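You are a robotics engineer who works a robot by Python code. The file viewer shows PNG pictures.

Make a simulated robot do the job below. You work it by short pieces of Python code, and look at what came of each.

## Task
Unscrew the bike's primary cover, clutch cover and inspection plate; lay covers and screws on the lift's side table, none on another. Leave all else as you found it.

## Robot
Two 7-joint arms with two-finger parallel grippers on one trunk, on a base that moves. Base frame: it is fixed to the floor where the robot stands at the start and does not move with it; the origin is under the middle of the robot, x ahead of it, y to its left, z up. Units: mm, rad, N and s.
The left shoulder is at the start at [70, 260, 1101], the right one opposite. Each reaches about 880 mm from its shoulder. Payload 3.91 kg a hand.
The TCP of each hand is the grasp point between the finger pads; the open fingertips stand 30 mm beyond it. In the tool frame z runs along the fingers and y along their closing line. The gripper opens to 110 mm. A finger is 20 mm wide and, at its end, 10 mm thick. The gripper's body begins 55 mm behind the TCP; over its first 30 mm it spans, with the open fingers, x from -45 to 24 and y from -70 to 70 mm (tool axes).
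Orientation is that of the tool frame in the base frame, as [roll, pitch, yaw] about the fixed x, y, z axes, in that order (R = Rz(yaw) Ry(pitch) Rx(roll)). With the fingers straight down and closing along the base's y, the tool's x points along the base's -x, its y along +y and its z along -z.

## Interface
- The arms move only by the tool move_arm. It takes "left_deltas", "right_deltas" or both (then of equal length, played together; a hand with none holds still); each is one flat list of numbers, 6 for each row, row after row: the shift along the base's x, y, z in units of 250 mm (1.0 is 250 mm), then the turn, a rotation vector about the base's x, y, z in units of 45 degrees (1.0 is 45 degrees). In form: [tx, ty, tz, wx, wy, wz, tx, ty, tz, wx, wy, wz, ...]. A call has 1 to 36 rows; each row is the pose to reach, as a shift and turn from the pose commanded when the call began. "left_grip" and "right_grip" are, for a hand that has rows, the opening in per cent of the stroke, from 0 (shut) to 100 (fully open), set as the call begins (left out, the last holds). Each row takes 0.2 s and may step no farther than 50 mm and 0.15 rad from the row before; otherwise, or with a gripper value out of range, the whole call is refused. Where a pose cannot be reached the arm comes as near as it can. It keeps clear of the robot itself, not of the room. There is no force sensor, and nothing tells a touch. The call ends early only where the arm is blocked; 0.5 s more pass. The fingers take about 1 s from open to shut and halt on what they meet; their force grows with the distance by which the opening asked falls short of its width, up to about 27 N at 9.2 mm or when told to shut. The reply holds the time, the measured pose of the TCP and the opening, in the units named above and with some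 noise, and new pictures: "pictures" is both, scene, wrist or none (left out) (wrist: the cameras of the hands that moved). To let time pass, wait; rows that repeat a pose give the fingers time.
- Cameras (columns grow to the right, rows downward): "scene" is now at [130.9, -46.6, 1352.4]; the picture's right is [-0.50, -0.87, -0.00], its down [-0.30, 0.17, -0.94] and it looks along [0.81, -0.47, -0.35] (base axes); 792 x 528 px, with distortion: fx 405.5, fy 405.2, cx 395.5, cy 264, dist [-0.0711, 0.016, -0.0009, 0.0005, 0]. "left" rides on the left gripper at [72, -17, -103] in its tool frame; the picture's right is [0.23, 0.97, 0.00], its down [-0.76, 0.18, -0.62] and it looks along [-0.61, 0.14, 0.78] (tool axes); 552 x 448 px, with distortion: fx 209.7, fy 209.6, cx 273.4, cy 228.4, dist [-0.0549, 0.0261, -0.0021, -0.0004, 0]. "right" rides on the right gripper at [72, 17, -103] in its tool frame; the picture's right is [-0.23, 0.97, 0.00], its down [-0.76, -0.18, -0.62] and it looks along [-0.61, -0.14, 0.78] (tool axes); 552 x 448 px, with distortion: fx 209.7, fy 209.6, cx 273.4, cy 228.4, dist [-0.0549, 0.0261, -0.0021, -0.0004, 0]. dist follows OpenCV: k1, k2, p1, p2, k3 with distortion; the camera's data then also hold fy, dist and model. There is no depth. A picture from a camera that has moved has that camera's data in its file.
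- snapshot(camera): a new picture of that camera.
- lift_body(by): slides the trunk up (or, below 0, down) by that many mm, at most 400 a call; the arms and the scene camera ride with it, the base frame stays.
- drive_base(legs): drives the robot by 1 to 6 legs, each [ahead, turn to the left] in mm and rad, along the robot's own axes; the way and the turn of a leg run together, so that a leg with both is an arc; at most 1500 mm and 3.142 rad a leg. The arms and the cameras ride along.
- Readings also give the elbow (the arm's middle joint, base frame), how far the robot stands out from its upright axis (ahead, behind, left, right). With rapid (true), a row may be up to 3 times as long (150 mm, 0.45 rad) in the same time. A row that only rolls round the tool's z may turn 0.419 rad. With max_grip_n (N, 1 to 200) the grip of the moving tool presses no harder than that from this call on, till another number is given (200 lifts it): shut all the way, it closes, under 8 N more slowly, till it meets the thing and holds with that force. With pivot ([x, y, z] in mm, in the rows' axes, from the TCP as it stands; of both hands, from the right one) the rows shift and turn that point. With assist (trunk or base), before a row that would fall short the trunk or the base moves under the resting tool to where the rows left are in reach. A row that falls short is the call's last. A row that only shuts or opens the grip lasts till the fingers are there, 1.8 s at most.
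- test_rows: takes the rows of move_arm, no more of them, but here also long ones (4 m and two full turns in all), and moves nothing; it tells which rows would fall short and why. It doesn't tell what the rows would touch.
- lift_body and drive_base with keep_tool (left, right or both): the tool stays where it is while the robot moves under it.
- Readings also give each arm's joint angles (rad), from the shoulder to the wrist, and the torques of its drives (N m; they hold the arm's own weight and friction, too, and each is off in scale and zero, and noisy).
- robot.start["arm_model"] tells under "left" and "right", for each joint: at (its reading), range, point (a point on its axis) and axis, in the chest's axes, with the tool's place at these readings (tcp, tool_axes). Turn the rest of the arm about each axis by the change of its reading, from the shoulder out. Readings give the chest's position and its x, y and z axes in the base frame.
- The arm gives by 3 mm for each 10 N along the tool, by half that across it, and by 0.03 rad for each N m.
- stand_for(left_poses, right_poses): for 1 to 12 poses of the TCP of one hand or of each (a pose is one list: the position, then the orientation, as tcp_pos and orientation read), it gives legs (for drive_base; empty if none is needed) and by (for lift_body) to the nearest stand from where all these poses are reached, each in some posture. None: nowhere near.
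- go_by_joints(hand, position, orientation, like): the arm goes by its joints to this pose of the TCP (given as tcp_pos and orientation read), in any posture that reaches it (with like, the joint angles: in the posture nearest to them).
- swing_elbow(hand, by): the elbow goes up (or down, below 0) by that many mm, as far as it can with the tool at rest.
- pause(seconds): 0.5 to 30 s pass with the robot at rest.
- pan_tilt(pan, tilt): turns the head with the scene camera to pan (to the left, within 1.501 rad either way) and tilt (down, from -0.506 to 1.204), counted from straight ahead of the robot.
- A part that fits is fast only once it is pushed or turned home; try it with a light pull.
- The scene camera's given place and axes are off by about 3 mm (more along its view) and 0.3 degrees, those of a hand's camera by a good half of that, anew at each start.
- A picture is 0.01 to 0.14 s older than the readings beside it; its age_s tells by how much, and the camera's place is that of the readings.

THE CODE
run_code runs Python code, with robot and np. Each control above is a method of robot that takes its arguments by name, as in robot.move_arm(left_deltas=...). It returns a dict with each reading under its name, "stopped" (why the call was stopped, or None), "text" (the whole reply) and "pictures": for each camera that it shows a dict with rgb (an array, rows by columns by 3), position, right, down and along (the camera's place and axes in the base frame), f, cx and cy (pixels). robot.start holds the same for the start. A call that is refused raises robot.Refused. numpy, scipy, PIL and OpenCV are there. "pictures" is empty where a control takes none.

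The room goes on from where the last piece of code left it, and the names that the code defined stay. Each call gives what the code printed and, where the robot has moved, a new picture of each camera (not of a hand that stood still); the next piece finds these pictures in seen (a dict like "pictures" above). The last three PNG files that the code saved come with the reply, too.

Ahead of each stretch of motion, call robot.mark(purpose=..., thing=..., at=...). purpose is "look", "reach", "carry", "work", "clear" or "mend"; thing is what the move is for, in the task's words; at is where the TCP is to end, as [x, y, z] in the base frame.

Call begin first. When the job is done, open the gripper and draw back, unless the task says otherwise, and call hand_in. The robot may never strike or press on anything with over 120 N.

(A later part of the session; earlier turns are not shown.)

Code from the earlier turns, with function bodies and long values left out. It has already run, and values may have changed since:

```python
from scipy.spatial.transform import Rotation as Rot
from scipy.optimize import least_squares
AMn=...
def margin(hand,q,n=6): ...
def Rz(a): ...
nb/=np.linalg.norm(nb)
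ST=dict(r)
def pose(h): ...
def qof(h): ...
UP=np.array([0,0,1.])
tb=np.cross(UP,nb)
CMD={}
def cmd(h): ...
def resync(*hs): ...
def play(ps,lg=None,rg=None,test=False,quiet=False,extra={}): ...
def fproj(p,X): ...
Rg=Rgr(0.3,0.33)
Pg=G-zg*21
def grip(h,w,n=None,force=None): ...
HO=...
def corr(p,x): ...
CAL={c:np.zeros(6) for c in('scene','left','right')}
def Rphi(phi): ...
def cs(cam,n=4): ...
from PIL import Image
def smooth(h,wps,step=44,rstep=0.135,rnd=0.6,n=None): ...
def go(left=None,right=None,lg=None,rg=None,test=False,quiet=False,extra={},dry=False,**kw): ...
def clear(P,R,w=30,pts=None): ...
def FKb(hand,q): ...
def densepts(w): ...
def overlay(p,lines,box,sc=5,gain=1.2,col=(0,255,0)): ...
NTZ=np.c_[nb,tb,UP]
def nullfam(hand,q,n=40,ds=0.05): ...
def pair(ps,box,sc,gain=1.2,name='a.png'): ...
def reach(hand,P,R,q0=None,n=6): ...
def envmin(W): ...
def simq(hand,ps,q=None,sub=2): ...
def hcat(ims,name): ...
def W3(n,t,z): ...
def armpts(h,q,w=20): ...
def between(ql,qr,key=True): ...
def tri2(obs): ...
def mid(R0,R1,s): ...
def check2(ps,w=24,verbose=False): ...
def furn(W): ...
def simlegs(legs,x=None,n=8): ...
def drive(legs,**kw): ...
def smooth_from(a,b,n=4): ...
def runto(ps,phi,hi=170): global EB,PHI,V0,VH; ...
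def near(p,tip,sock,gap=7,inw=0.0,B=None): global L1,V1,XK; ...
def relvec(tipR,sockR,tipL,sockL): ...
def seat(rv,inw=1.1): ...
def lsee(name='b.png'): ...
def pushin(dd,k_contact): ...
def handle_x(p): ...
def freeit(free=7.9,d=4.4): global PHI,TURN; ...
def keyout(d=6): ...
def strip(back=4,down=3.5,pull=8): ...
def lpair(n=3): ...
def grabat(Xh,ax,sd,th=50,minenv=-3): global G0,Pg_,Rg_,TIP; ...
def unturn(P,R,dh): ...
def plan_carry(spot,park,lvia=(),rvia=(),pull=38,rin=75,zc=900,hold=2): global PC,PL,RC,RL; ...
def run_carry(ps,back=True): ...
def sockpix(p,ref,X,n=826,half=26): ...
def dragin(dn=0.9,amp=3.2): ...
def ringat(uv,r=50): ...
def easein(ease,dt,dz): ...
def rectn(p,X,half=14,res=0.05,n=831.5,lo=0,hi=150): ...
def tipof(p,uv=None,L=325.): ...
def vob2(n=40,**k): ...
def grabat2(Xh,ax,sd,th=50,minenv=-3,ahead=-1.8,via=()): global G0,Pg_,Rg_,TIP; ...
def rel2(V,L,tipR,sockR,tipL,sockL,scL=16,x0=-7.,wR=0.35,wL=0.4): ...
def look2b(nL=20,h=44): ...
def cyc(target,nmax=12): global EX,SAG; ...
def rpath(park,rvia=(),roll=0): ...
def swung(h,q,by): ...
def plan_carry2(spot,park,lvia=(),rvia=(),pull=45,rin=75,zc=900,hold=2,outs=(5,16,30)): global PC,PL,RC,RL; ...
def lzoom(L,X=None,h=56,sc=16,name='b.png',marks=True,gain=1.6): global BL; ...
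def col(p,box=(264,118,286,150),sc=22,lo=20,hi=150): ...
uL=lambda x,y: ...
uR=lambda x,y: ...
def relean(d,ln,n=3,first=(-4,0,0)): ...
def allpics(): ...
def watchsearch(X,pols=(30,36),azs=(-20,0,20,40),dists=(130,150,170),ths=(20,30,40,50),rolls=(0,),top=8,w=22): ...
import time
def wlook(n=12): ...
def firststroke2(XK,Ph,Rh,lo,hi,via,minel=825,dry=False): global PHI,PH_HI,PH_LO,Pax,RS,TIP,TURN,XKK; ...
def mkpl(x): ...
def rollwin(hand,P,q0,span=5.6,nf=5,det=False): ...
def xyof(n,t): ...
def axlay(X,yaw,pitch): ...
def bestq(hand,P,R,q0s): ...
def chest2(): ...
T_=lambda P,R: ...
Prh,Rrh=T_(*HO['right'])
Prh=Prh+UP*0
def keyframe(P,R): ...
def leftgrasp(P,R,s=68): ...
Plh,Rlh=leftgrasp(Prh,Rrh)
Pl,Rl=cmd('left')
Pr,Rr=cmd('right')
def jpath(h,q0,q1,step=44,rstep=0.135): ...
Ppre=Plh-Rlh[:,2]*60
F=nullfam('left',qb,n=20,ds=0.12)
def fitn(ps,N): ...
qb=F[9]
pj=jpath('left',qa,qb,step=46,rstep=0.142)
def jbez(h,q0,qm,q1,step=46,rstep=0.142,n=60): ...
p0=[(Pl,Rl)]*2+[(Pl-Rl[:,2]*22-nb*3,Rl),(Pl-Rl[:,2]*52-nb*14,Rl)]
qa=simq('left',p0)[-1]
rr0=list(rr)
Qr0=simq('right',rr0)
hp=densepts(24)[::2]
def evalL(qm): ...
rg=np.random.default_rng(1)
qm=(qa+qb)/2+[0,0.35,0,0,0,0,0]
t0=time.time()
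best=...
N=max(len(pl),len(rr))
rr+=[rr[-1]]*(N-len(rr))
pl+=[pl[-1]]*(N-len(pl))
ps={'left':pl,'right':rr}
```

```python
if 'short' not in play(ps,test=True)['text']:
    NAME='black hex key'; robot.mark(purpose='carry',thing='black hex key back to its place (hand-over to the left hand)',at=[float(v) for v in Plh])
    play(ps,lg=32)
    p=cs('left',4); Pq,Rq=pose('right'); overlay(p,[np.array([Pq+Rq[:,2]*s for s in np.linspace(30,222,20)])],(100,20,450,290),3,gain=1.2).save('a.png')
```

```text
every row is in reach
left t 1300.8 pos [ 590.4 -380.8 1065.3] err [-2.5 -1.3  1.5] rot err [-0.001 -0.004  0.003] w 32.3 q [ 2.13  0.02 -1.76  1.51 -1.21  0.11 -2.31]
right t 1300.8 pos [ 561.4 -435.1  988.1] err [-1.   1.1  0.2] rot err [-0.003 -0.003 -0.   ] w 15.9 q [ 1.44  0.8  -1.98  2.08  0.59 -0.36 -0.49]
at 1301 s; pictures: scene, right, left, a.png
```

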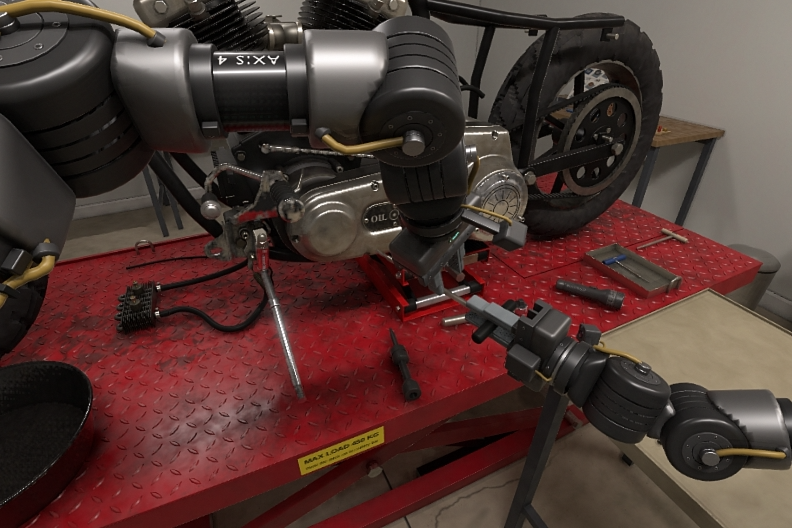

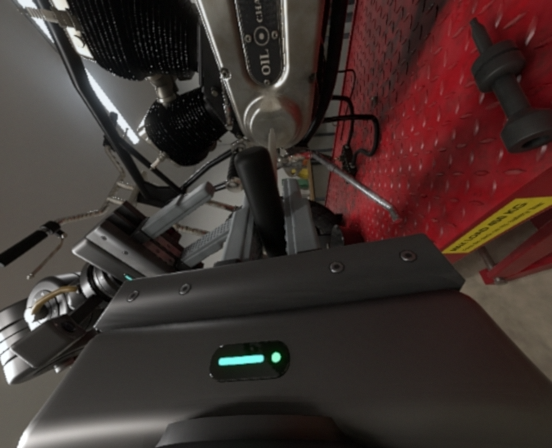

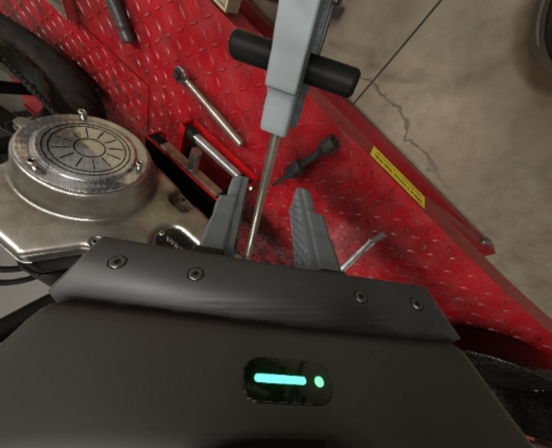

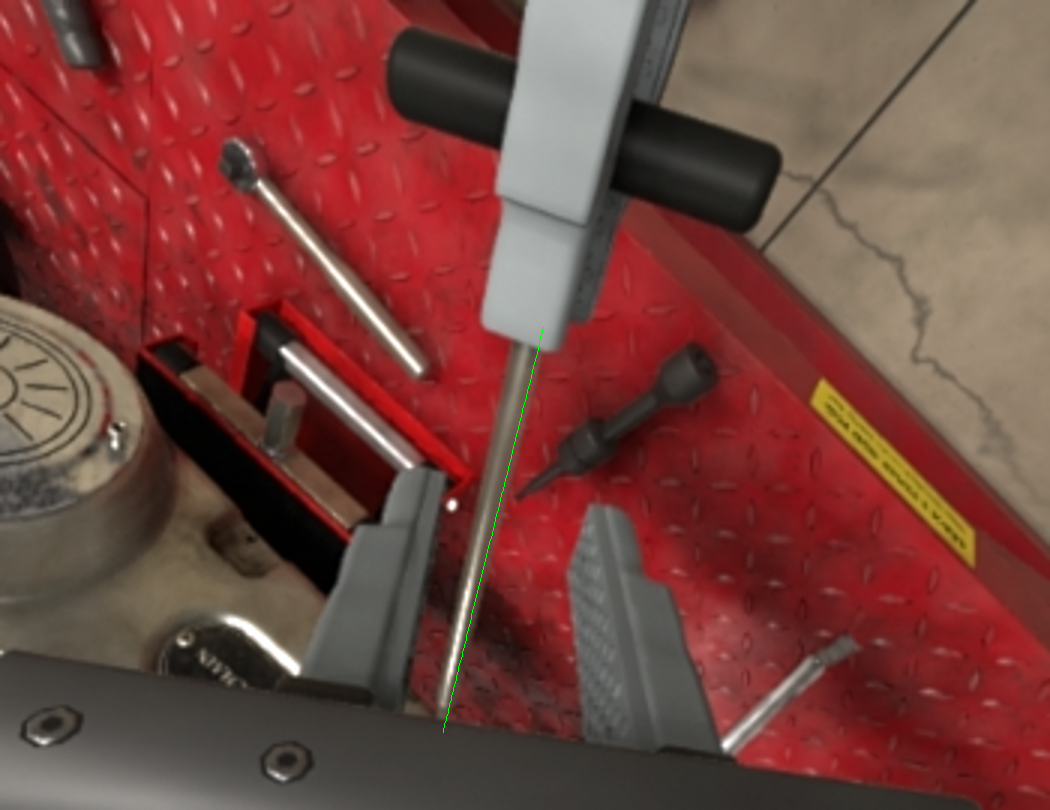

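```python
Pq,Rq=pose('right'); Pt,Rt=leftgrasp(Pq,Rq); off=cmd('left')[0]-pose('left')[0]; Pt=Pt-Rt[:,1]*3.0+Rt[:,2]*0.8+off*0.7
ps=go(left=[(Pt,Rt)],n=4,dry=True); c=check2(ps,w=32)
robot.mark(purpose='reach',thing='black hex key (shaft)',at=[float(v) for v in Pt])
if c[5]>0.05:
    play(ps,quiet=True); p=cs('left',4); grip('left',0,force=200); p2=cs('left',4); pair([p,p2],(150,20,400,280),3,gain=1.2)
```

```text
rows 4 {'arms': 19.0, 'key-hand': 11.0, 'left-env': 179.0, 'forearm': 182.0, 'tip-env': 76.0, 'mgL': 0.27, 'mgR': 0.43, 'elbowR': 1060.0} qL [ 2.03 -0.02 -1.83  1.41 -1.14  0.05 -2.37] qR [ 1.44  0.8  -1.98  2.08  0.59 -0.36 -0.49]
left t 1302.8 pos [ 615.  -401.1 1009.5] err [-0.4 -0.8 -1.5] rot err [ 0.002 -0.001  0.005] w 7.4 q [ 2.02 -0.03 -1.82  1.41 -1.14  0.04 -2.37]
at 1303 s; pictures: scene, left, a.png
```

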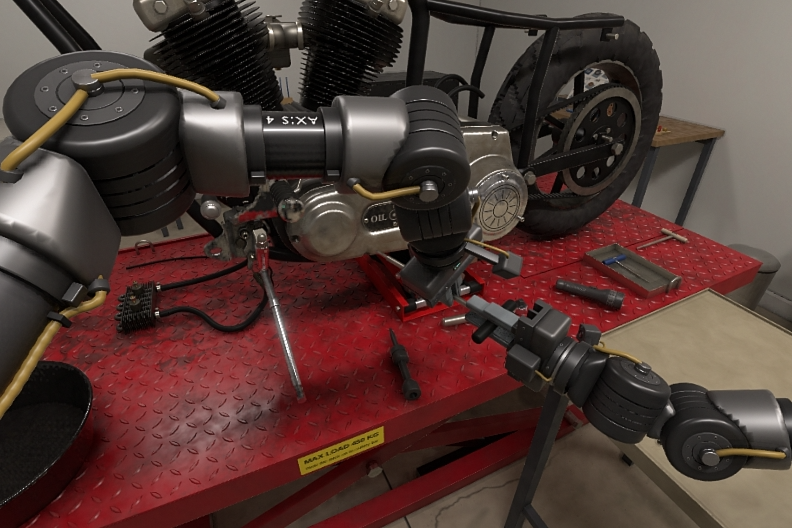

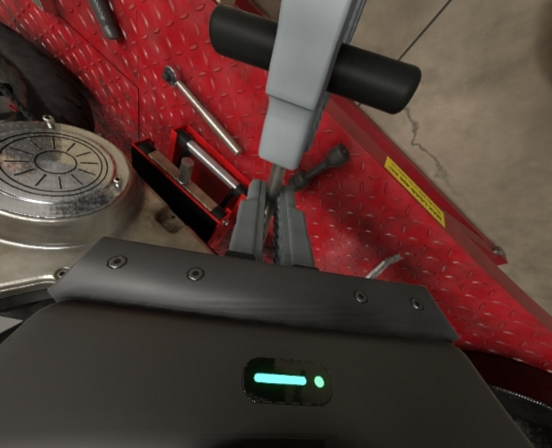

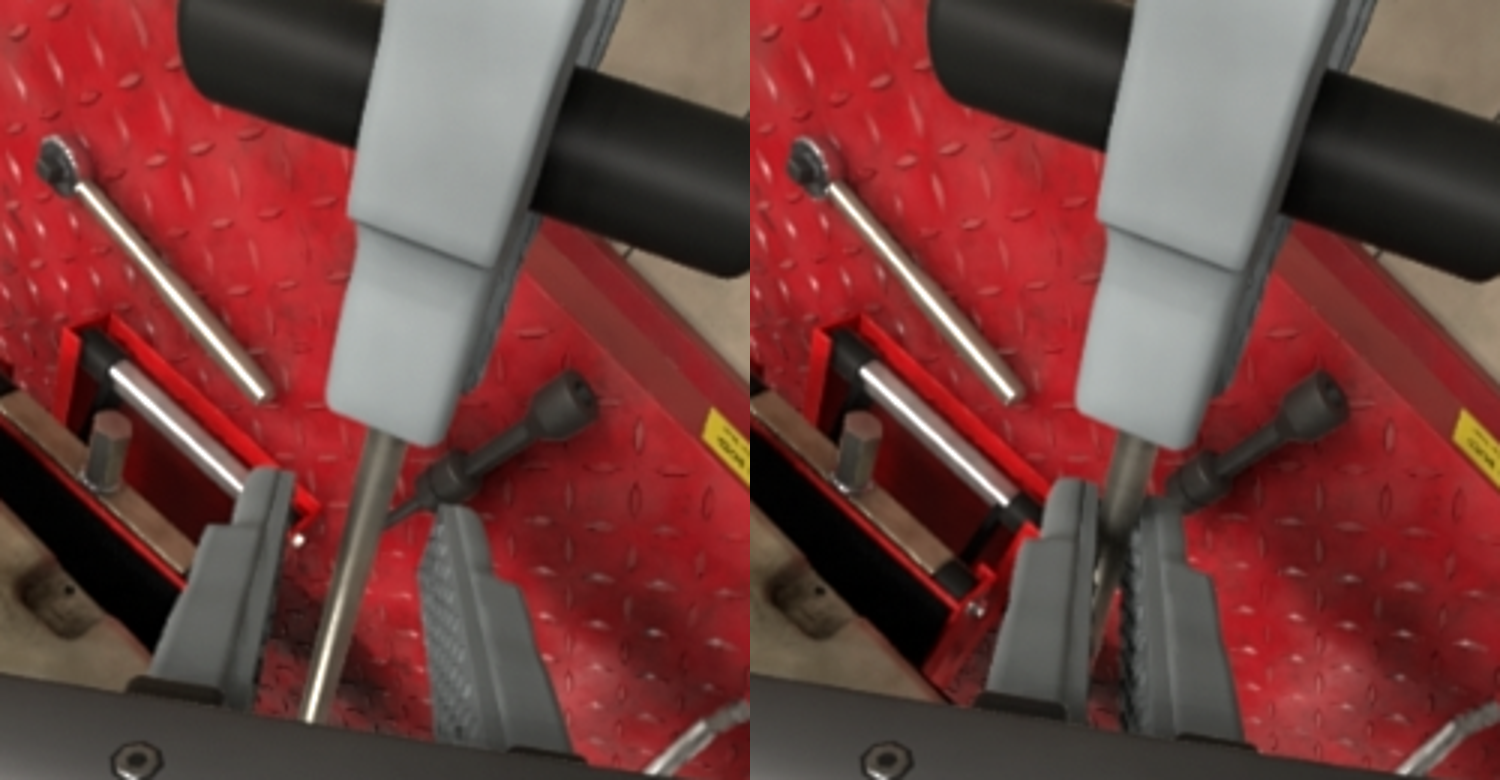

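```python
def legsto(xy,hd,a=40,sgn=1):
    x0=np.array(ST['robot x, y, heading'],float)
    f=lambda v:(simlegs([[a*sgn,v[0]],[v[1],0],[a*sgn,v[2]]],n=16)[-1]-[*xy,hd])*[1,1,300]
    d=np.array(xy)-x0[:2]; an=np.arctan2(sgn*d[1],sgn*d[0]); w=(an-x0[2]+np.pi)%(2*np.pi)-np.pi
    o=least_squares(f,[w,sgn*(np.linalg.norm(d)-2*a),hd-x0[2]-w]); return [[a*sgn,o.x[0]],[o.x[1],0],[a*sgn,o.x[2]]]
def fromstand(P,R,xy,hd):
    """pose given at a future stand -> the pose now that rides there"""
    x=ST['robot x, y, heading']; A=Rz(x[2]-hd); return np.array([x[0],x[1],0])+A@(P-np.array([*xy,0])),A@R
C1=(xyof(150,-310),-0.45); legs=legsto(*C1); print(np.round(legs,2))
# key in the left hand now
Pq,Rq=pose('right'); Plq,Rlq=pose('left'); Hk=Pq-Rq[:,2]*2.5+Rlq[:,1]*(-3); KH=Rlq.T@(Hk-Plq); KT=Rlq.T@(Hk+Rq[:,2]*224.5-Plq); KX=Rlq.T@Rq[:,0]; print(KH,KT,KX)
print('home H',Pg+Rg@KH,'tip',Pg+Rg@KT,'handle axis',Rg@KX)
Lp=fromstand(Pg-nb*135+UP*105+tb*20,Rg,*C1); Rp_=fromstand(W3(560,-850,1040),Rphi(2.6),*C1)
Pl,Rl=cmd('left'); Pr,Rr=cmd('right')
rr=[(Pr,Rr)]*2+[(Pr-Rr[:,2]*d,Rr) for d in(12,32)]; CMD['right']=rr[-1]; rr+=smooth('right',[(Pr-Rr[:,2]*50-tb*30,Rr),Rp_],rnd=0.6); CMD['right']=(Pr,Rr)
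pl=[(Pl,Rl)]*2+[(Pl+Rr[:,2]*d,Rl) for d in(8,20,26)]; CMD['left']=pl[-1]; pl+=smooth('left',[Lp],n=max(8,len(rr)-5)); CMD['left']=(Pl,Rl)
N=max(len(pl),len(rr)); rr+=[rr[-1]]*(N-len(rr)); pl+=[pl[-1]]*(N-len(pl)); ps={'left':pl,'right':rr}
def check3(ps,wl=10,wr=34,held=None,verbose=False):
    N=len(next(iter(ps.values()))); Q={h:(simq(h,ps[h]) if h in ps else [qof(h)]*N) for h in('left','right')}; o=[]
    for ql,qr in zip(Q['left'],Q['right']):
        Pl,Rl,pl=FKb('left',ql); Pr,Rr,pr=FKb('right',qr); A,a=armpts('left',ql,wl); B,b=armpts('right',qr,wr)
        d=(np.linalg.norm(A[:,None]-B[None],axis=2)-a[:,None]-b[None]).min(); hr=densepts(wr)*[1,-1,1]
        row=[d,clear(Pl,Rl,pts=densepts(wl))[0],clear(Pr,Rr,pts=hr)[0],min(envmin(np.linspace(p[3],p[5],6)).min() for p in(pl,pr))-62,min(furn(p[3:6]).min() for p in(pl,pr))-70,margin('left',ql,7),margin('right',qr,7)]
        if held is not None:
            Hh_=Pl+held[1]@Rl.T if held[0]=='left' else Pr+held[1]@Rr.T; O,o_=(B,b) if held[0]=='left' else (A,a)
            row+=[envmin(Hh_).min(),(np.linalg.norm(Hh_[:,None]-O[None],axis=2)-o_[None]).min()]
        o.append(row)
    o=np.array(o); nm=['arms','envL','envR','forearms','furn','mgL','mgR','held-env','held-arm']
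    print('rows',N,{k:round(float(v),2 if 'mg' in k else 0) for k,v in zip(nm,o.min(0))},'qL',Q['left'][-1].round(2),'qR',Q['right'][-1].round(2))
    if verbose: print(o.round(1))
    check3.Q=Q; return o.min(0)
KP=np.r_[KH+np.linspace(0,1,12)[:,None]*(KT-KH),KH+np.linspace(-45,45,5)[:,None]*KX]
c=check3(ps,held=('left',KP),verbose=True)
def drivecheck2(legs,ql,qr,held=None,wl=20,wr=30):
    X=simlegs(legs); x0=X[0]; A,a=armpts('left',ql,wl); B,b=armpts('right',qr,wr); C=np.r_[A,B]; r=np.r_[a,b]
    if held is not None: P,R,_=FKb(held[0],ql if held[0]=='left' else qr); C=np.r_[C,P+held[1]@R.T]; r=np.r_[r,np.full(len(held[1]),8)]
    m=[]
    for x in X:
        W=(C-[x0[0],x0[1],0])@Rz(x[2]-x0[2]).T+[x[0],x[1],0]; m.append((min((envmin(W)-r).min(),(furn(W)-r).min()),furn(np.array([x[0],x[1],300.]))[0]))
    m=np.array(m); e=np.array([*X[-1][:2],0])@NTZ; print('end n,t',e[:2].round(),'hd',X[-1][2].round(3),'arm clearance',m[:,0].min().round(),'base centre to furniture',m[:,1].min().round()); return m[:,0].min()
drivecheck2(legs,check3.Q['left'][-1],check3.Q['right'][-1],held=('left',KP))
```

```text
[[ 40.    -0.72]
 [129.41   0.  ]
 [ 40.     0.66]]
[68.092 -1.55  11.479] [-154.751   -2.28    38.698] [ 0.044 -0.942  0.333]
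home H [ 720.126 -617.78   734.278] tip [ 940.882 -612.882  774.816] handle axis [ 0.023 -1.    -0.002]
rows 15 {'arms': 18.0, 'envL': 106.0, 'envR': 178.0, 'forearms': 162.0, 'furn': 187.0, 'mgL': 0.27, 'mgR': 0.36, 'held-env': 53.0, 'held-arm': 6.0} qL [ 1.85 -0.13 -1.97  1.57 -1.03 -0.17 -2.54] qR [ 1.6   1.07 -1.9   2.05  0.33 -0.4   0.89]
[[ 18.3 179.3 180.2 182.3 203.1   0.3   0.4  77.9   6.1]
 [ 18.3 179.3 180.2 182.3 203.1   0.3   0.4  77.9   6.1]
 [ 30.6 171.4 179.6 175.9 200.7   0.3   0.4  70.3   7.1]
 [ 54.2 159.4 178.5 166.6 196.9   0.3   0.4  59.1  23.6]
 [ 70.8 153.5 179.1 161.9 188.9   0.3   0.4  53.4  47.9]
 [ 70.3 161.6 185.3 163.3 187.3   0.4   0.4  60.5  43.6]
 [ 71.3 170.7 189.7 165.6 189.    0.4   0.4  68.5  35.3]
 [ 77.3 181.  193.4 168.8 191.7   0.4   0.4  78.3  41.6]
 [ 76.6 191.1 198.7 170.5 195.7   0.4   0.4  90.2  60.3]
 [ 71.1 177.7 197.7 172.8 201.    0.4   0.4 103.8  80.4]
 [ 67.5 162.3 196.9 176.1 207.6   0.3   0.4 117.3  90. ]
 [ 70.3 147.3 197.9 180.1 215.2   0.3   0.4 126.7 105.7]
 [ 77.6 133.  200.4 181.6 223.7   0.3   0.4 136.1 125.5]
 [ 80.6 119.3 204.5 183.7 233.    0.3   0.5 124.7 147.8]
 [ 88.3 106.1 210.  186.4 243.    0.3   0.5 111.2 171.7]]
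end n,t [ 150. -310.] hd -0.45 arm clearance 48.0 base centre to furniture 425.0
at 1303 s; pictures: none, as the robot has not moved
```

```python
if 'short' not in play(ps,test=True)['text']:
    robot.mark(purpose='carry',thing='black hex key back to its place',at=[float(v) for v in Pg])
    if not play(ps,rg=34)['stopped']:
        K0=cs('left',3)
        r=drive(legs); print(ST['robot x, y, heading'])
        K1=cs('left',4); Plq,Rlq=pose('left'); overlay(K1,[Plq+KP[:12]@Rlq.T,Plq+KP[12:]@Rlq.T,Pg+KP[:12]@Rg.T,Pg+KP[12:]@Rg.T],(100,0,500,290),3,gain=1.2).save('a.png')
```

```text
every row is in reach
left t 1306.7 pos [ 548.6 -403.4  868.7] err [ 0.2  0.6 -0.2] rot err [ 0.002 -0.002 -0.001] w 7.4 q [ 1.84 -0.13 -1.97  1.57 -1.03 -0.17 -2.54]
right t 1306.7 pos [ 552.2 -593.2 1041.8] err [-1.4  1.   1.8] rot err [ 0.002 -0.002 -0.003] w 33.9 q [ 1.57  1.08 -1.88  2.05  0.34 -0.41  0.88]
base [ 149. -309.] -0.446
left t 1312.2 pos [ 645.1 -603.1  869.5] err [-0.5 -4.5  0.6] rot err [-0.    -0.002 -0.005] w 7.4 q [ 1.84 -0.13 -1.97  1.57 -1.03 -0.18 -2.54]
right t 1312.2 pos [ 639.  -792.4 1041.7] err [-1.7 -3.5  1.7] rot err [ 0.001 -0.    -0.01 ] w 33.9 q [ 1.57  1.08 -1.87  2.05  0.33 -0.41  0.88]
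[178.3, -293.1, -0.446]
at 1312 s; pictures: scene, right, left, a.png
```

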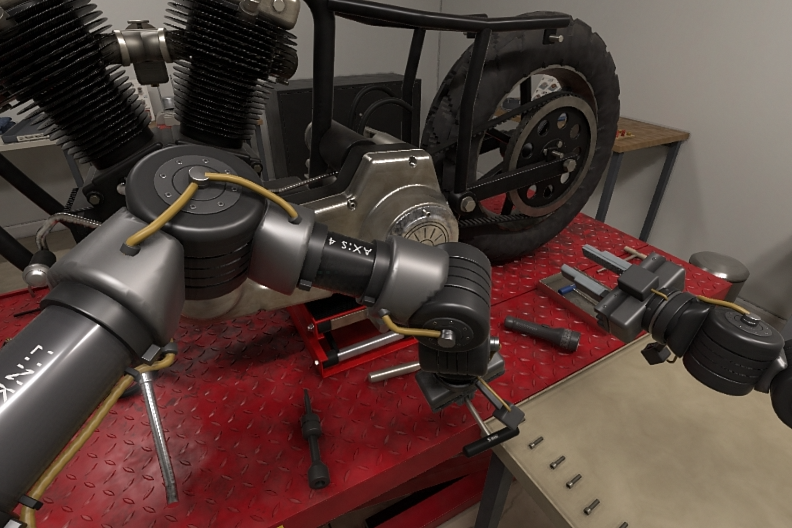

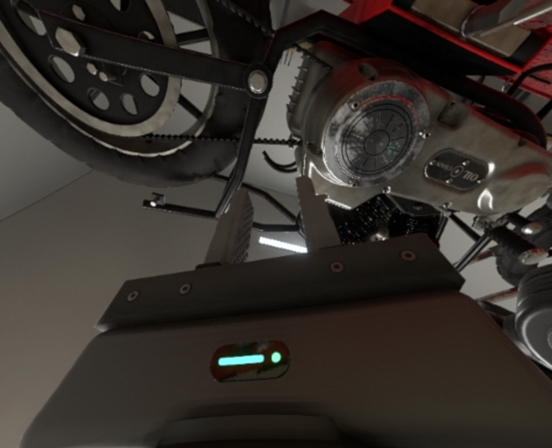

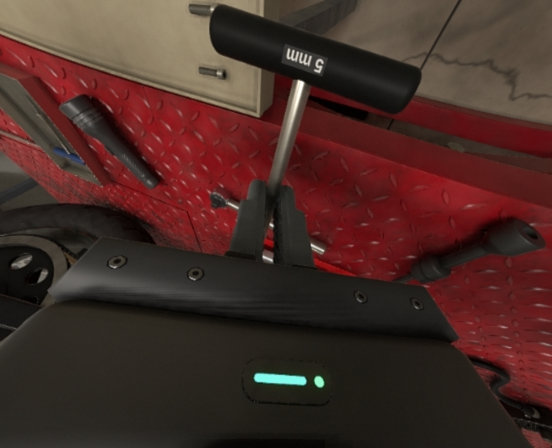

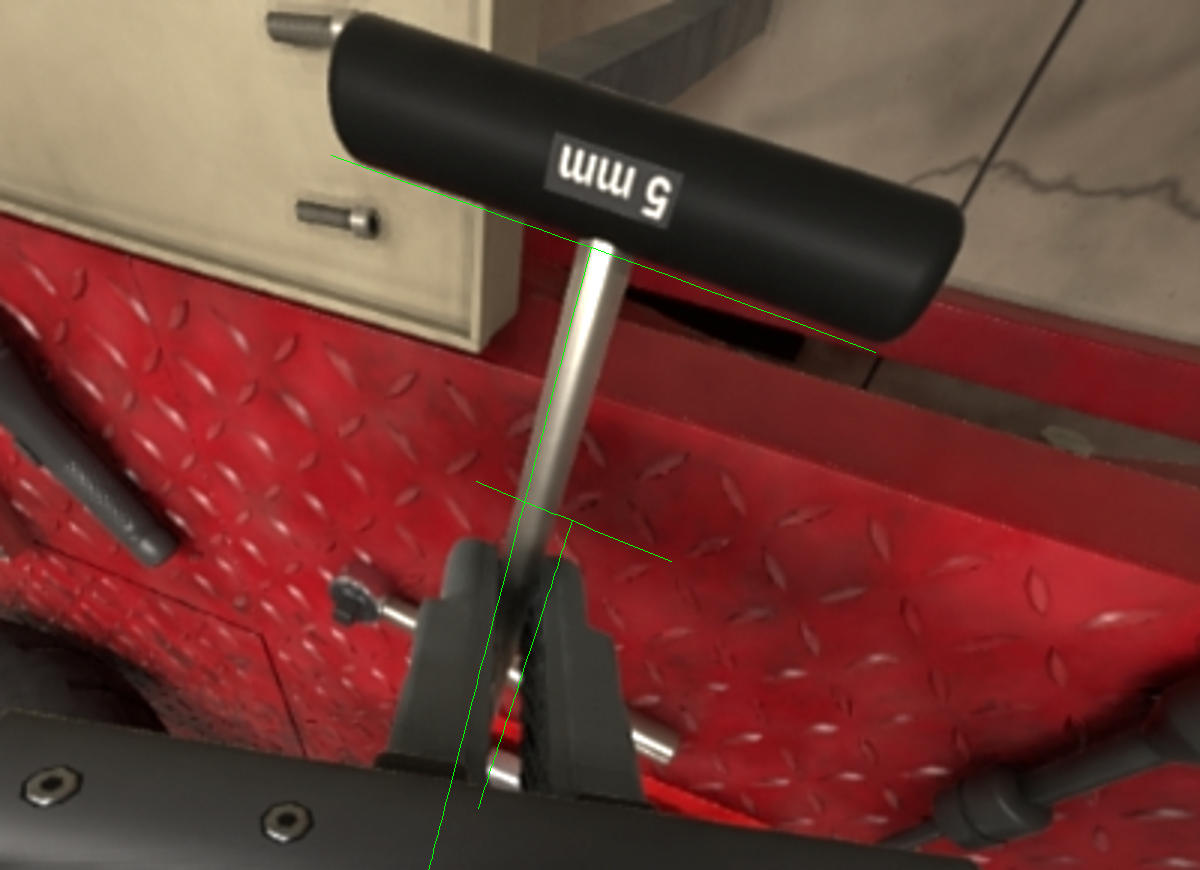

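```python
S=cs('scene',4); overlay(S,[],(440,380,540,470),9,gain=1.6).save('a.png')
```

```text
at 1312 s; pictures: a.png
```

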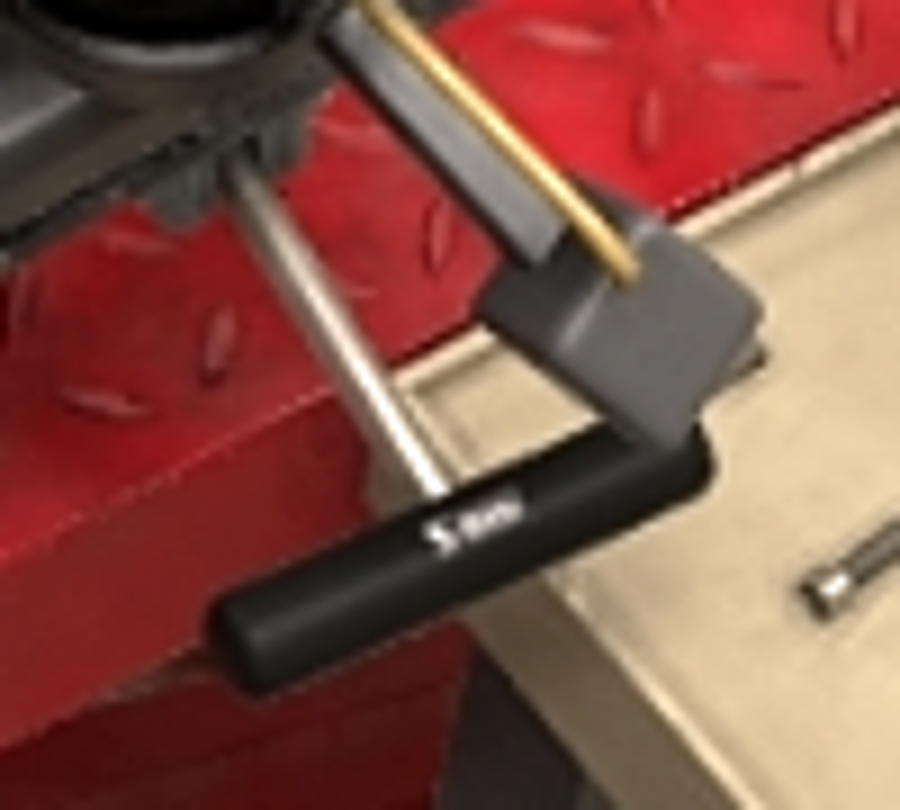

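```python
uS=lambda x,y:np.array([440+x/9-0.5,380+y/9-0.5]); uK=lambda x,y:np.array([100+x/3-0.5,y/3-0.5])
E1=tri2([(S,uS(232,652)),(K1,uK(932,275))]); E2=tri2([(S,uS(690,448)),(K1,uK(345,85))]); print(E1,E2,np.linalg.norm(E1[0]-E2[0]))
Hk=(E1[0]+E2[0])/2; KH=Rlq.T@(Hk-Plq); KX=Rlq.T@(E1[0]-E2[0]); KX/=np.linalg.norm(KX); print(KH,KX)
g0=np.array([0,0,21.0]); kd=(g0-KH); kd[1]=0; kd/=np.linalg.norm(kd); KT=KH+kd*230; print(kd,KT)
print('at old pose: H',Pg+Rg@KH,'tip',Pg+Rg@KT,'axis',Rg@KX)
Hh0=np.array([721,-617.5,732.]); d0=np.array([0.983,0.024,0.182]); print('home tip',Hh0+d0*230)
```

```text
(array([ 571.973, -566.848,  839.042]), [array([-0., -0.]), array([ 0. , -0.1])]) (array([ 576.891, -657.624,  833.009]), [array([ 0.5, -0.5]), array([2.3, 0. ])]) 91.1088646182205
[77.802 -0.3   12.03 ] [-0.031  0.917 -0.399]
[-0.993  0.     0.115] [-150.685   -0.3     38.373]
at old pose: H [ 711.064 -617.406  730.55 ] tip [ 936.975 -611.17   773.275] axis [-0.055  0.996  0.066]
home tip [ 947.09 -611.98  773.86]
at 1312 s; pictures: none, as the robot has not moved
```

```python
resync('left','right')
a0=np.cross(UP,d0); a0/=np.linalg.norm(a0); Kw=np.c_[a0,np.cross(d0/np.linalg.norm(d0),a0),d0/np.linalg.norm(d0)]
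kx=KX-kd*(KX@kd); kx/=np.linalg.norm(kx); Kl=np.c_[kx,np.cross(kd,kx),kd]; Rhome=Kw@Kl.T; Phome=Hh0-d0*1.0-Rhome@KH
KP=np.r_[KH+np.linspace(0,1,12)[:,None]*(KT-KH),KH+np.linspace(-45,45,5)[:,None]*kx]
print(Phome,np.degrees(Rot.from_matrix(Rhome@Rg.T).magnitude()))
ps=go(left=[(Phome-nb*55+UP*32,Rhome),(Phome-nb*4+UP*15,Rhome)],dry=True,step=36); c=check3(ps,verbose=True)
if c[5]>0.05 and c[0]>20 and 'short' not in play(ps,test=True)['text']:
    play(ps); S=cs('scene',3); Plq,Rlq=pose('left'); V=cs('right',3)
    hcat([overlay(S,[Hh0+np.outer(np.linspace(0,230,12),d0)],(270,280,470,440),4,gain=1.3),overlay(V,[Hh0+np.outer(np.linspace(0,230,12),d0)],(352,0,552,160),4,gain=1.8)],'a.png')
```

```text
[ 790.971 -607.175  764.32 ] 4.076020781241927
rows 6 {'arms': 103.0, 'envL': -1.0, 'envR': 181.0, 'forearms': 32.0, 'furn': 130.0, 'mgL': 0.02, 'mgR': 0.46} qL [ 1.62 -0.05 -2.14  1.11 -0.7  -0.07 -2.99] qR [ 1.57  1.08 -1.87  2.05  0.33 -0.41  0.88]
[[103.3  78.9 181.2 101.1 211.3   0.3   0.5]
 [122.6  55.2 181.2  85.8 189.8   0.3   0.5]
 [137.5  36.2 181.2  72.1 168.6   0.2   0.5]
 [153.2  18.9 181.2  61.8 150.3   0.2   0.5]
 [170.5   7.8 181.2  53.1 138.9   0.1   0.5]
 [187.6  -0.6 181.2  31.9 130.5   0.    0.5]]
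at 1312 s; pictures: none, as the robot has not moved
```

```python
pS=cs('scene',3); pL=cs('left',3); pR=cs('right',3)
Image.fromarray(np.clip(pS['rgb']*1.2,0,255).astype(np.uint8)).resize((1584,1056),Image.BICUBIC).save('a.png')
hcat([Image.fromarray(np.clip(p['rgb']*1.2,0,255).astype(np.uint8)).resize((966,784),Image.BICUBIC) for p in(pL,pR)],'b.png')
print(Rg, cmd('left'))
for by in (0,40,80,120):
    q=swung('left',qof('left'),by)
    ps=smooth('left',[(Phome-nb*55+UP*32,Rhome),(Phome-nb*4+UP*15,Rhome),(Phome,Rhome)])
    Q=simq('left',ps,q); print(by,FKb('left',q)[2][3].round(),q.round(2),Q[-1].round(2),min(margin('left',x,7) for x in Q).round(2))
print(AMn['left']['rg'])
```

```text
[[-0.955  0.036  0.296]
 [-0.065  0.944 -0.324]
 [-0.291 -0.328 -0.899]] (array([ 645.1, -603.1,  869.5]), array([[-0.954,  0.038,  0.297],
       [-0.064,  0.944, -0.324],
       [-0.293, -0.328, -0.898]]))
0 [ 647. -316. 1200.] [ 1.84 -0.13 -1.97  1.57 -1.03 -0.18 -2.54] [ 1.59 -0.06 -2.16  1.07 -0.68 -0.06 -3.01] -0.01
40 [ 621. -329. 1239.] [ 1.97 -0.2  -2.17  1.61 -0.82 -0.08 -2.42] [ 1.67 -0.12 -2.38  1.11 -0.52  0.02 -2.83] 0.17
80 [ 569. -355. 1280.] [ 2.14 -0.34 -2.45  1.64 -0.49  0.01 -2.25] [ 1.75 -0.24 -2.69  1.14 -0.27  0.1  -2.57] -0.12
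120 [ 551. -364. 1288.] [ 2.18 -0.39 -2.53  1.65 -0.39  0.03 -2.19] [ 1.77 -0.27 -2.78  1.15 -0.2   0.11 -2.49] -0.21
[[-1.152  2.967]
 [-0.401  2.566]
 [-2.566  2.566]
 [ 0.035  2.513]
 [-1.466  1.466]
 [-2.007  2.007]
 [-3.002  3.002]]
at 1312 s; pictures: a.png, b.png
```

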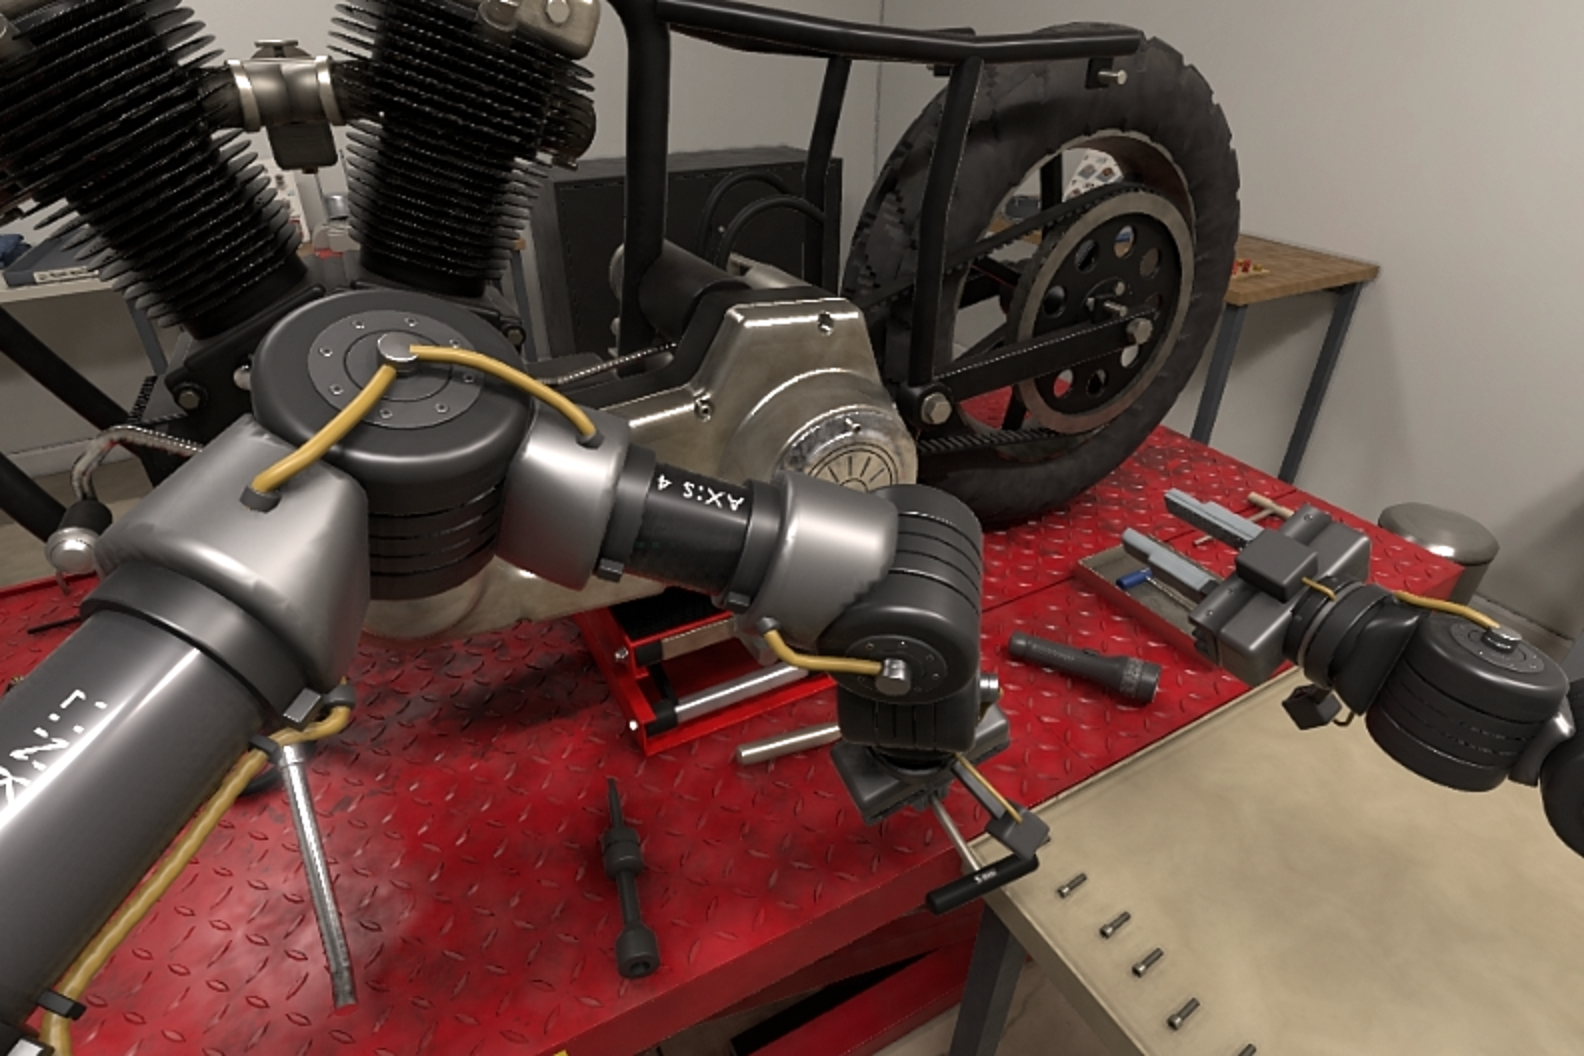

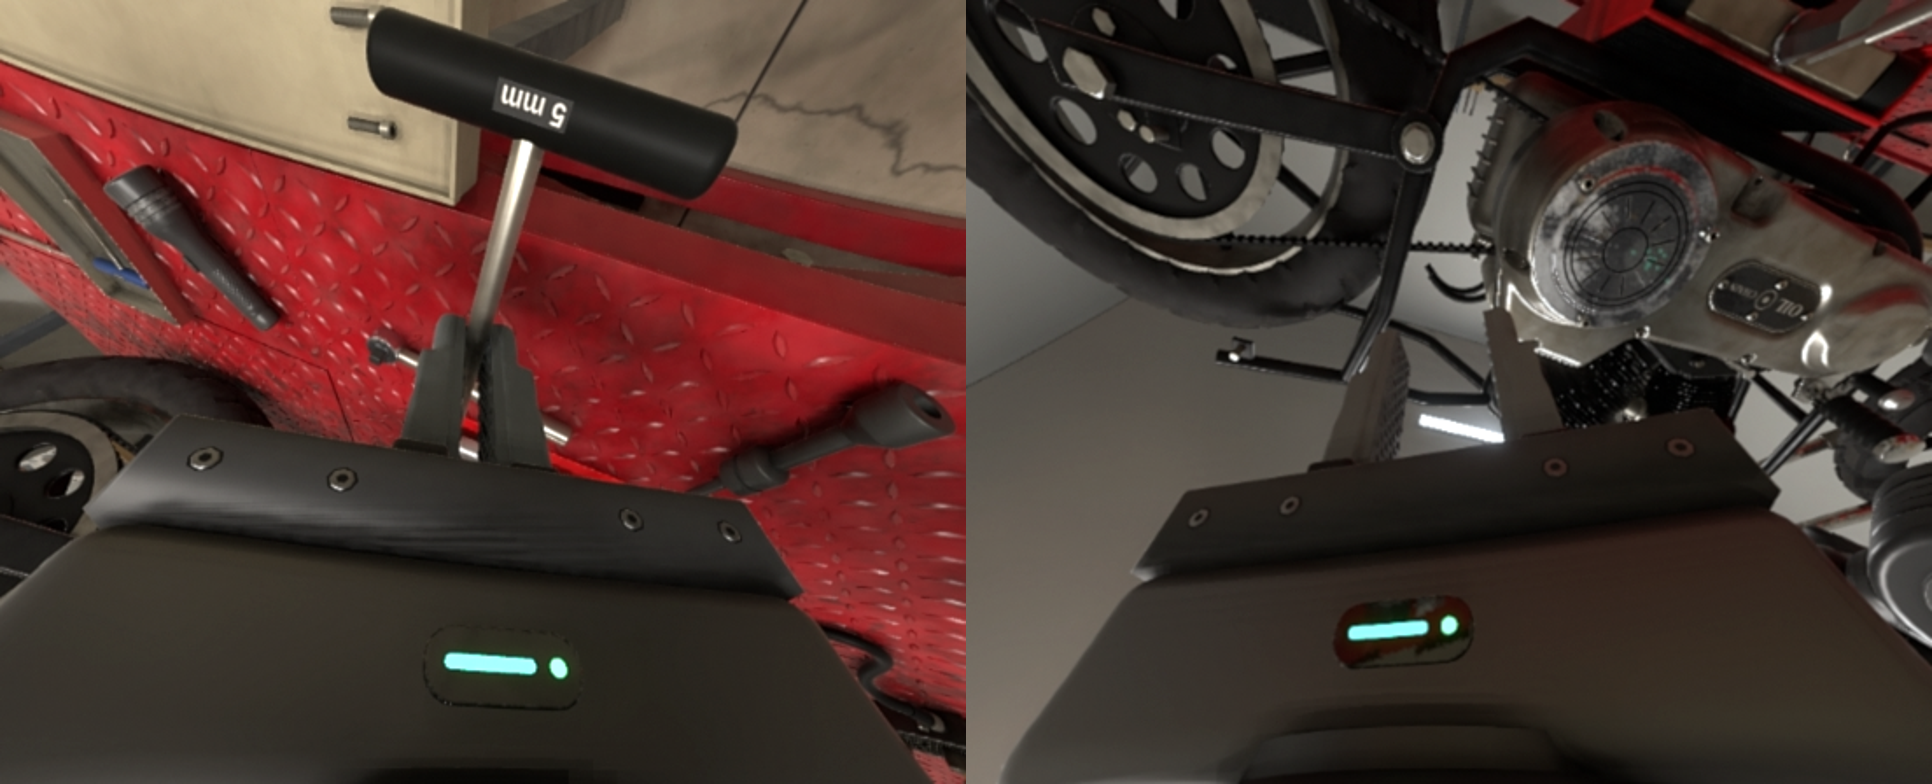

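```python
ps={'left':smooth('left',[(Phome-nb*55+UP*32,Rhome),(Phome-nb*4+UP*15,Rhome)])}
r=play(ps,test=True)
check3(ps,wl=8,held=('left',KP))
print((Phome+KP@Rhome.T).round(1))
```

```text
every row is in reach
rows 5 {'arms': 107.0, 'envL': -0.0, 'envR': 181.0, 'forearms': 32.0, 'furn': 130.0, 'mgL': 0.02, 'mgR': 0.46, 'held-env': -56.0, 'held-arm': 196.0} qL [ 1.62 -0.05 -2.14  1.11 -0.7  -0.07 -2.99] qR [ 1.57  1.08 -1.87  2.05  0.33 -0.41  0.88]
[[ 720.  -617.5  731.8]
 [ 740.6 -617.   735.6]
 [ 761.1 -616.5  739.4]
 [ 781.7 -616.   743.2]
 [ 802.2 -615.5  747. ]
 [ 822.8 -615.   750.8]
 [ 843.3 -614.5  754.7]
 [ 863.9 -614.   758.5]
 [ 884.4 -613.5  762.3]
 [ 905.  -613.   766.1]
 [ 925.6 -612.5  769.9]
 [ 946.1 -612.   773.7]
 [ 721.1 -662.5  731.8]
 [ 720.6 -640.   731.8]
 [ 720.  -617.5  731.8]
 [ 719.5 -595.   731.8]
 [ 718.9 -572.5  731.8]]
at 1312 s; pictures: scene
```

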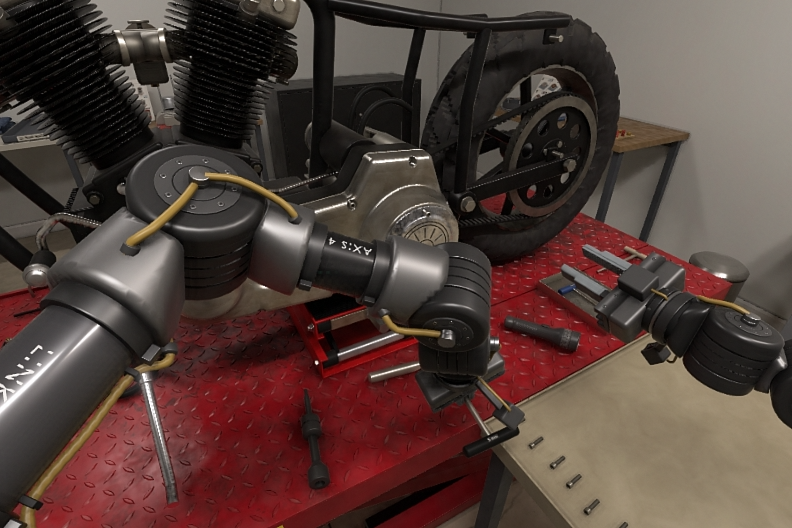

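```python
for P,R in ps['left']+[(Phome,Rhome)]: print(clear(P,R,pts=densepts(8)))
p0=dict(robot.start['pictures']['scene']); 
print([k for k in p0])
try: p0c=corr(p0,CAL['scene'])
except Exception as e: print(e); p0c=p0
Kw=Phome+KP@Rhome.T
fing=[Phome+np.array([[-10,s*14,30],[10,s*14,30],[10,s*14,-30],[-10,s*14,-30],[-10,s*14,30]])@Rhome.T for s in(-1,1)]
uv=fproj(p0c,Kw); print(uv.round()[[0,11]])
c=uv.mean(0).astype(int)
overlay(p0c,[Kw[:12],Kw[12:]]+fing,(c[0]-70,c[1]-55,c[0]+70,c[1]+45),7).save('a.png')
overlay(p0c,[],(c[0]-70,c[1]-55,c[0]+70,c[1]+45),7).save('b.png')
```

```text
(75.7, 'deck')
(48.1, 'deck')
(25.8, 'deck')
(10.1, 'deck')
(-0.3, 'deck')
(-15.3, 'deck')
['position', 'right', 'down', 'along', 'f', 'cx', 'cy', 'fy', 'dist', 'model', 'age_s', 'rgb']
[[479. 387.]
 [425. 331.]]
at 1312 s; pictures: a.png, b.png
```

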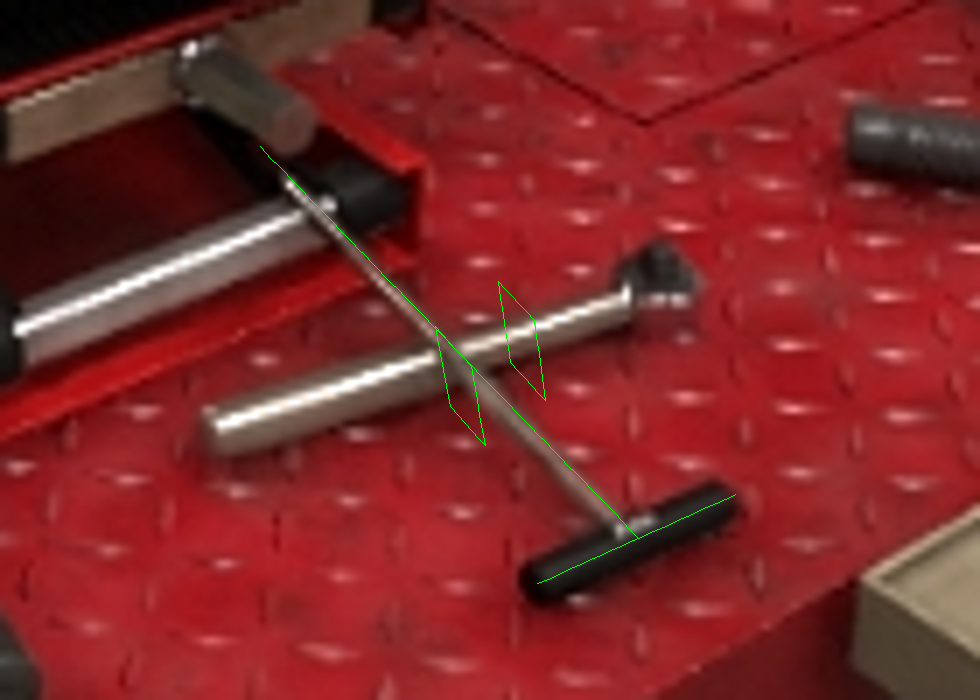

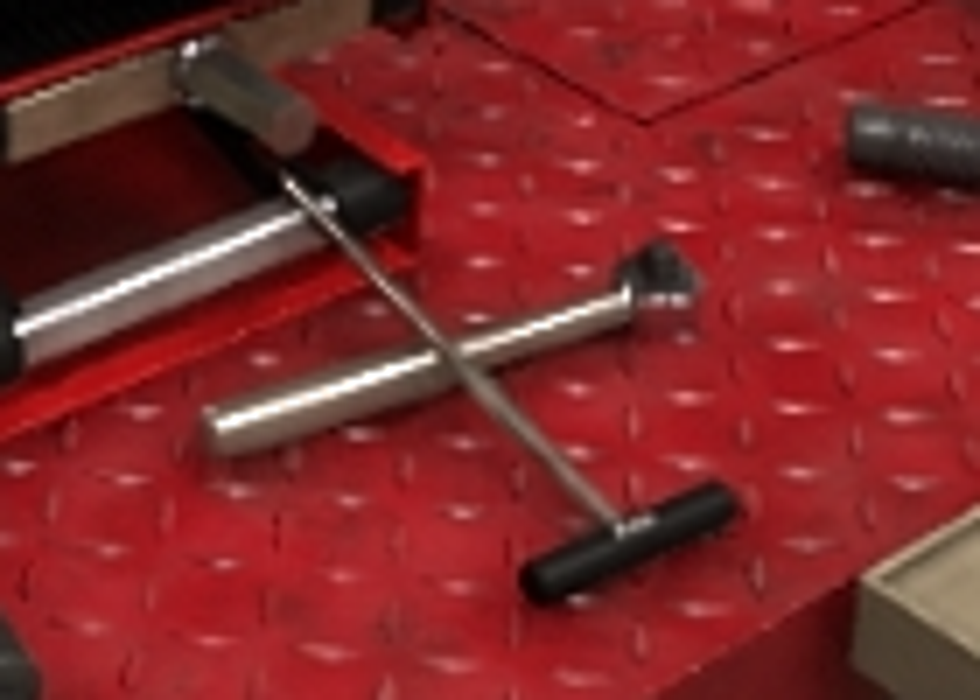

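```python
robot.mark(purpose='carry',thing='5 mm hex key',at=[float(v) for v in Phome])
r=play(ps)
pS=cs('scene',3); pL=cs('left',4)
P,R=pose('left'); Kw=P+KP@R.T; print(Kw[[0,11,12,16]].round(1))
overlay(pL,[Kw[:12],Kw[12:]],(120,0,470,300),3).save('a.png')
c=fproj(pS,Kw).mean(0).astype(int); overlay(pS,[],(c[0]-100,c[1]-80,c[0]+100,c[1]+60),5).save('b.png')
```

```text
left t 1313.7 pos [ 789.1 -606.2  778.8] err [ 2.1  1.4 -0.5] rot err [ 0.004 -0.001  0.   ] w 7.4 q [ 1.62 -0.05 -2.14  1.11 -0.7  -0.06 -2.99]
[[ 718.2 -616.5  746.2]
 [ 944.2 -611.   788.3]
 [ 719.3 -661.4  746. ]
 [ 717.1 -571.5  746.4]]
at 1314 s; pictures: scene, left, a.png, b.png
```

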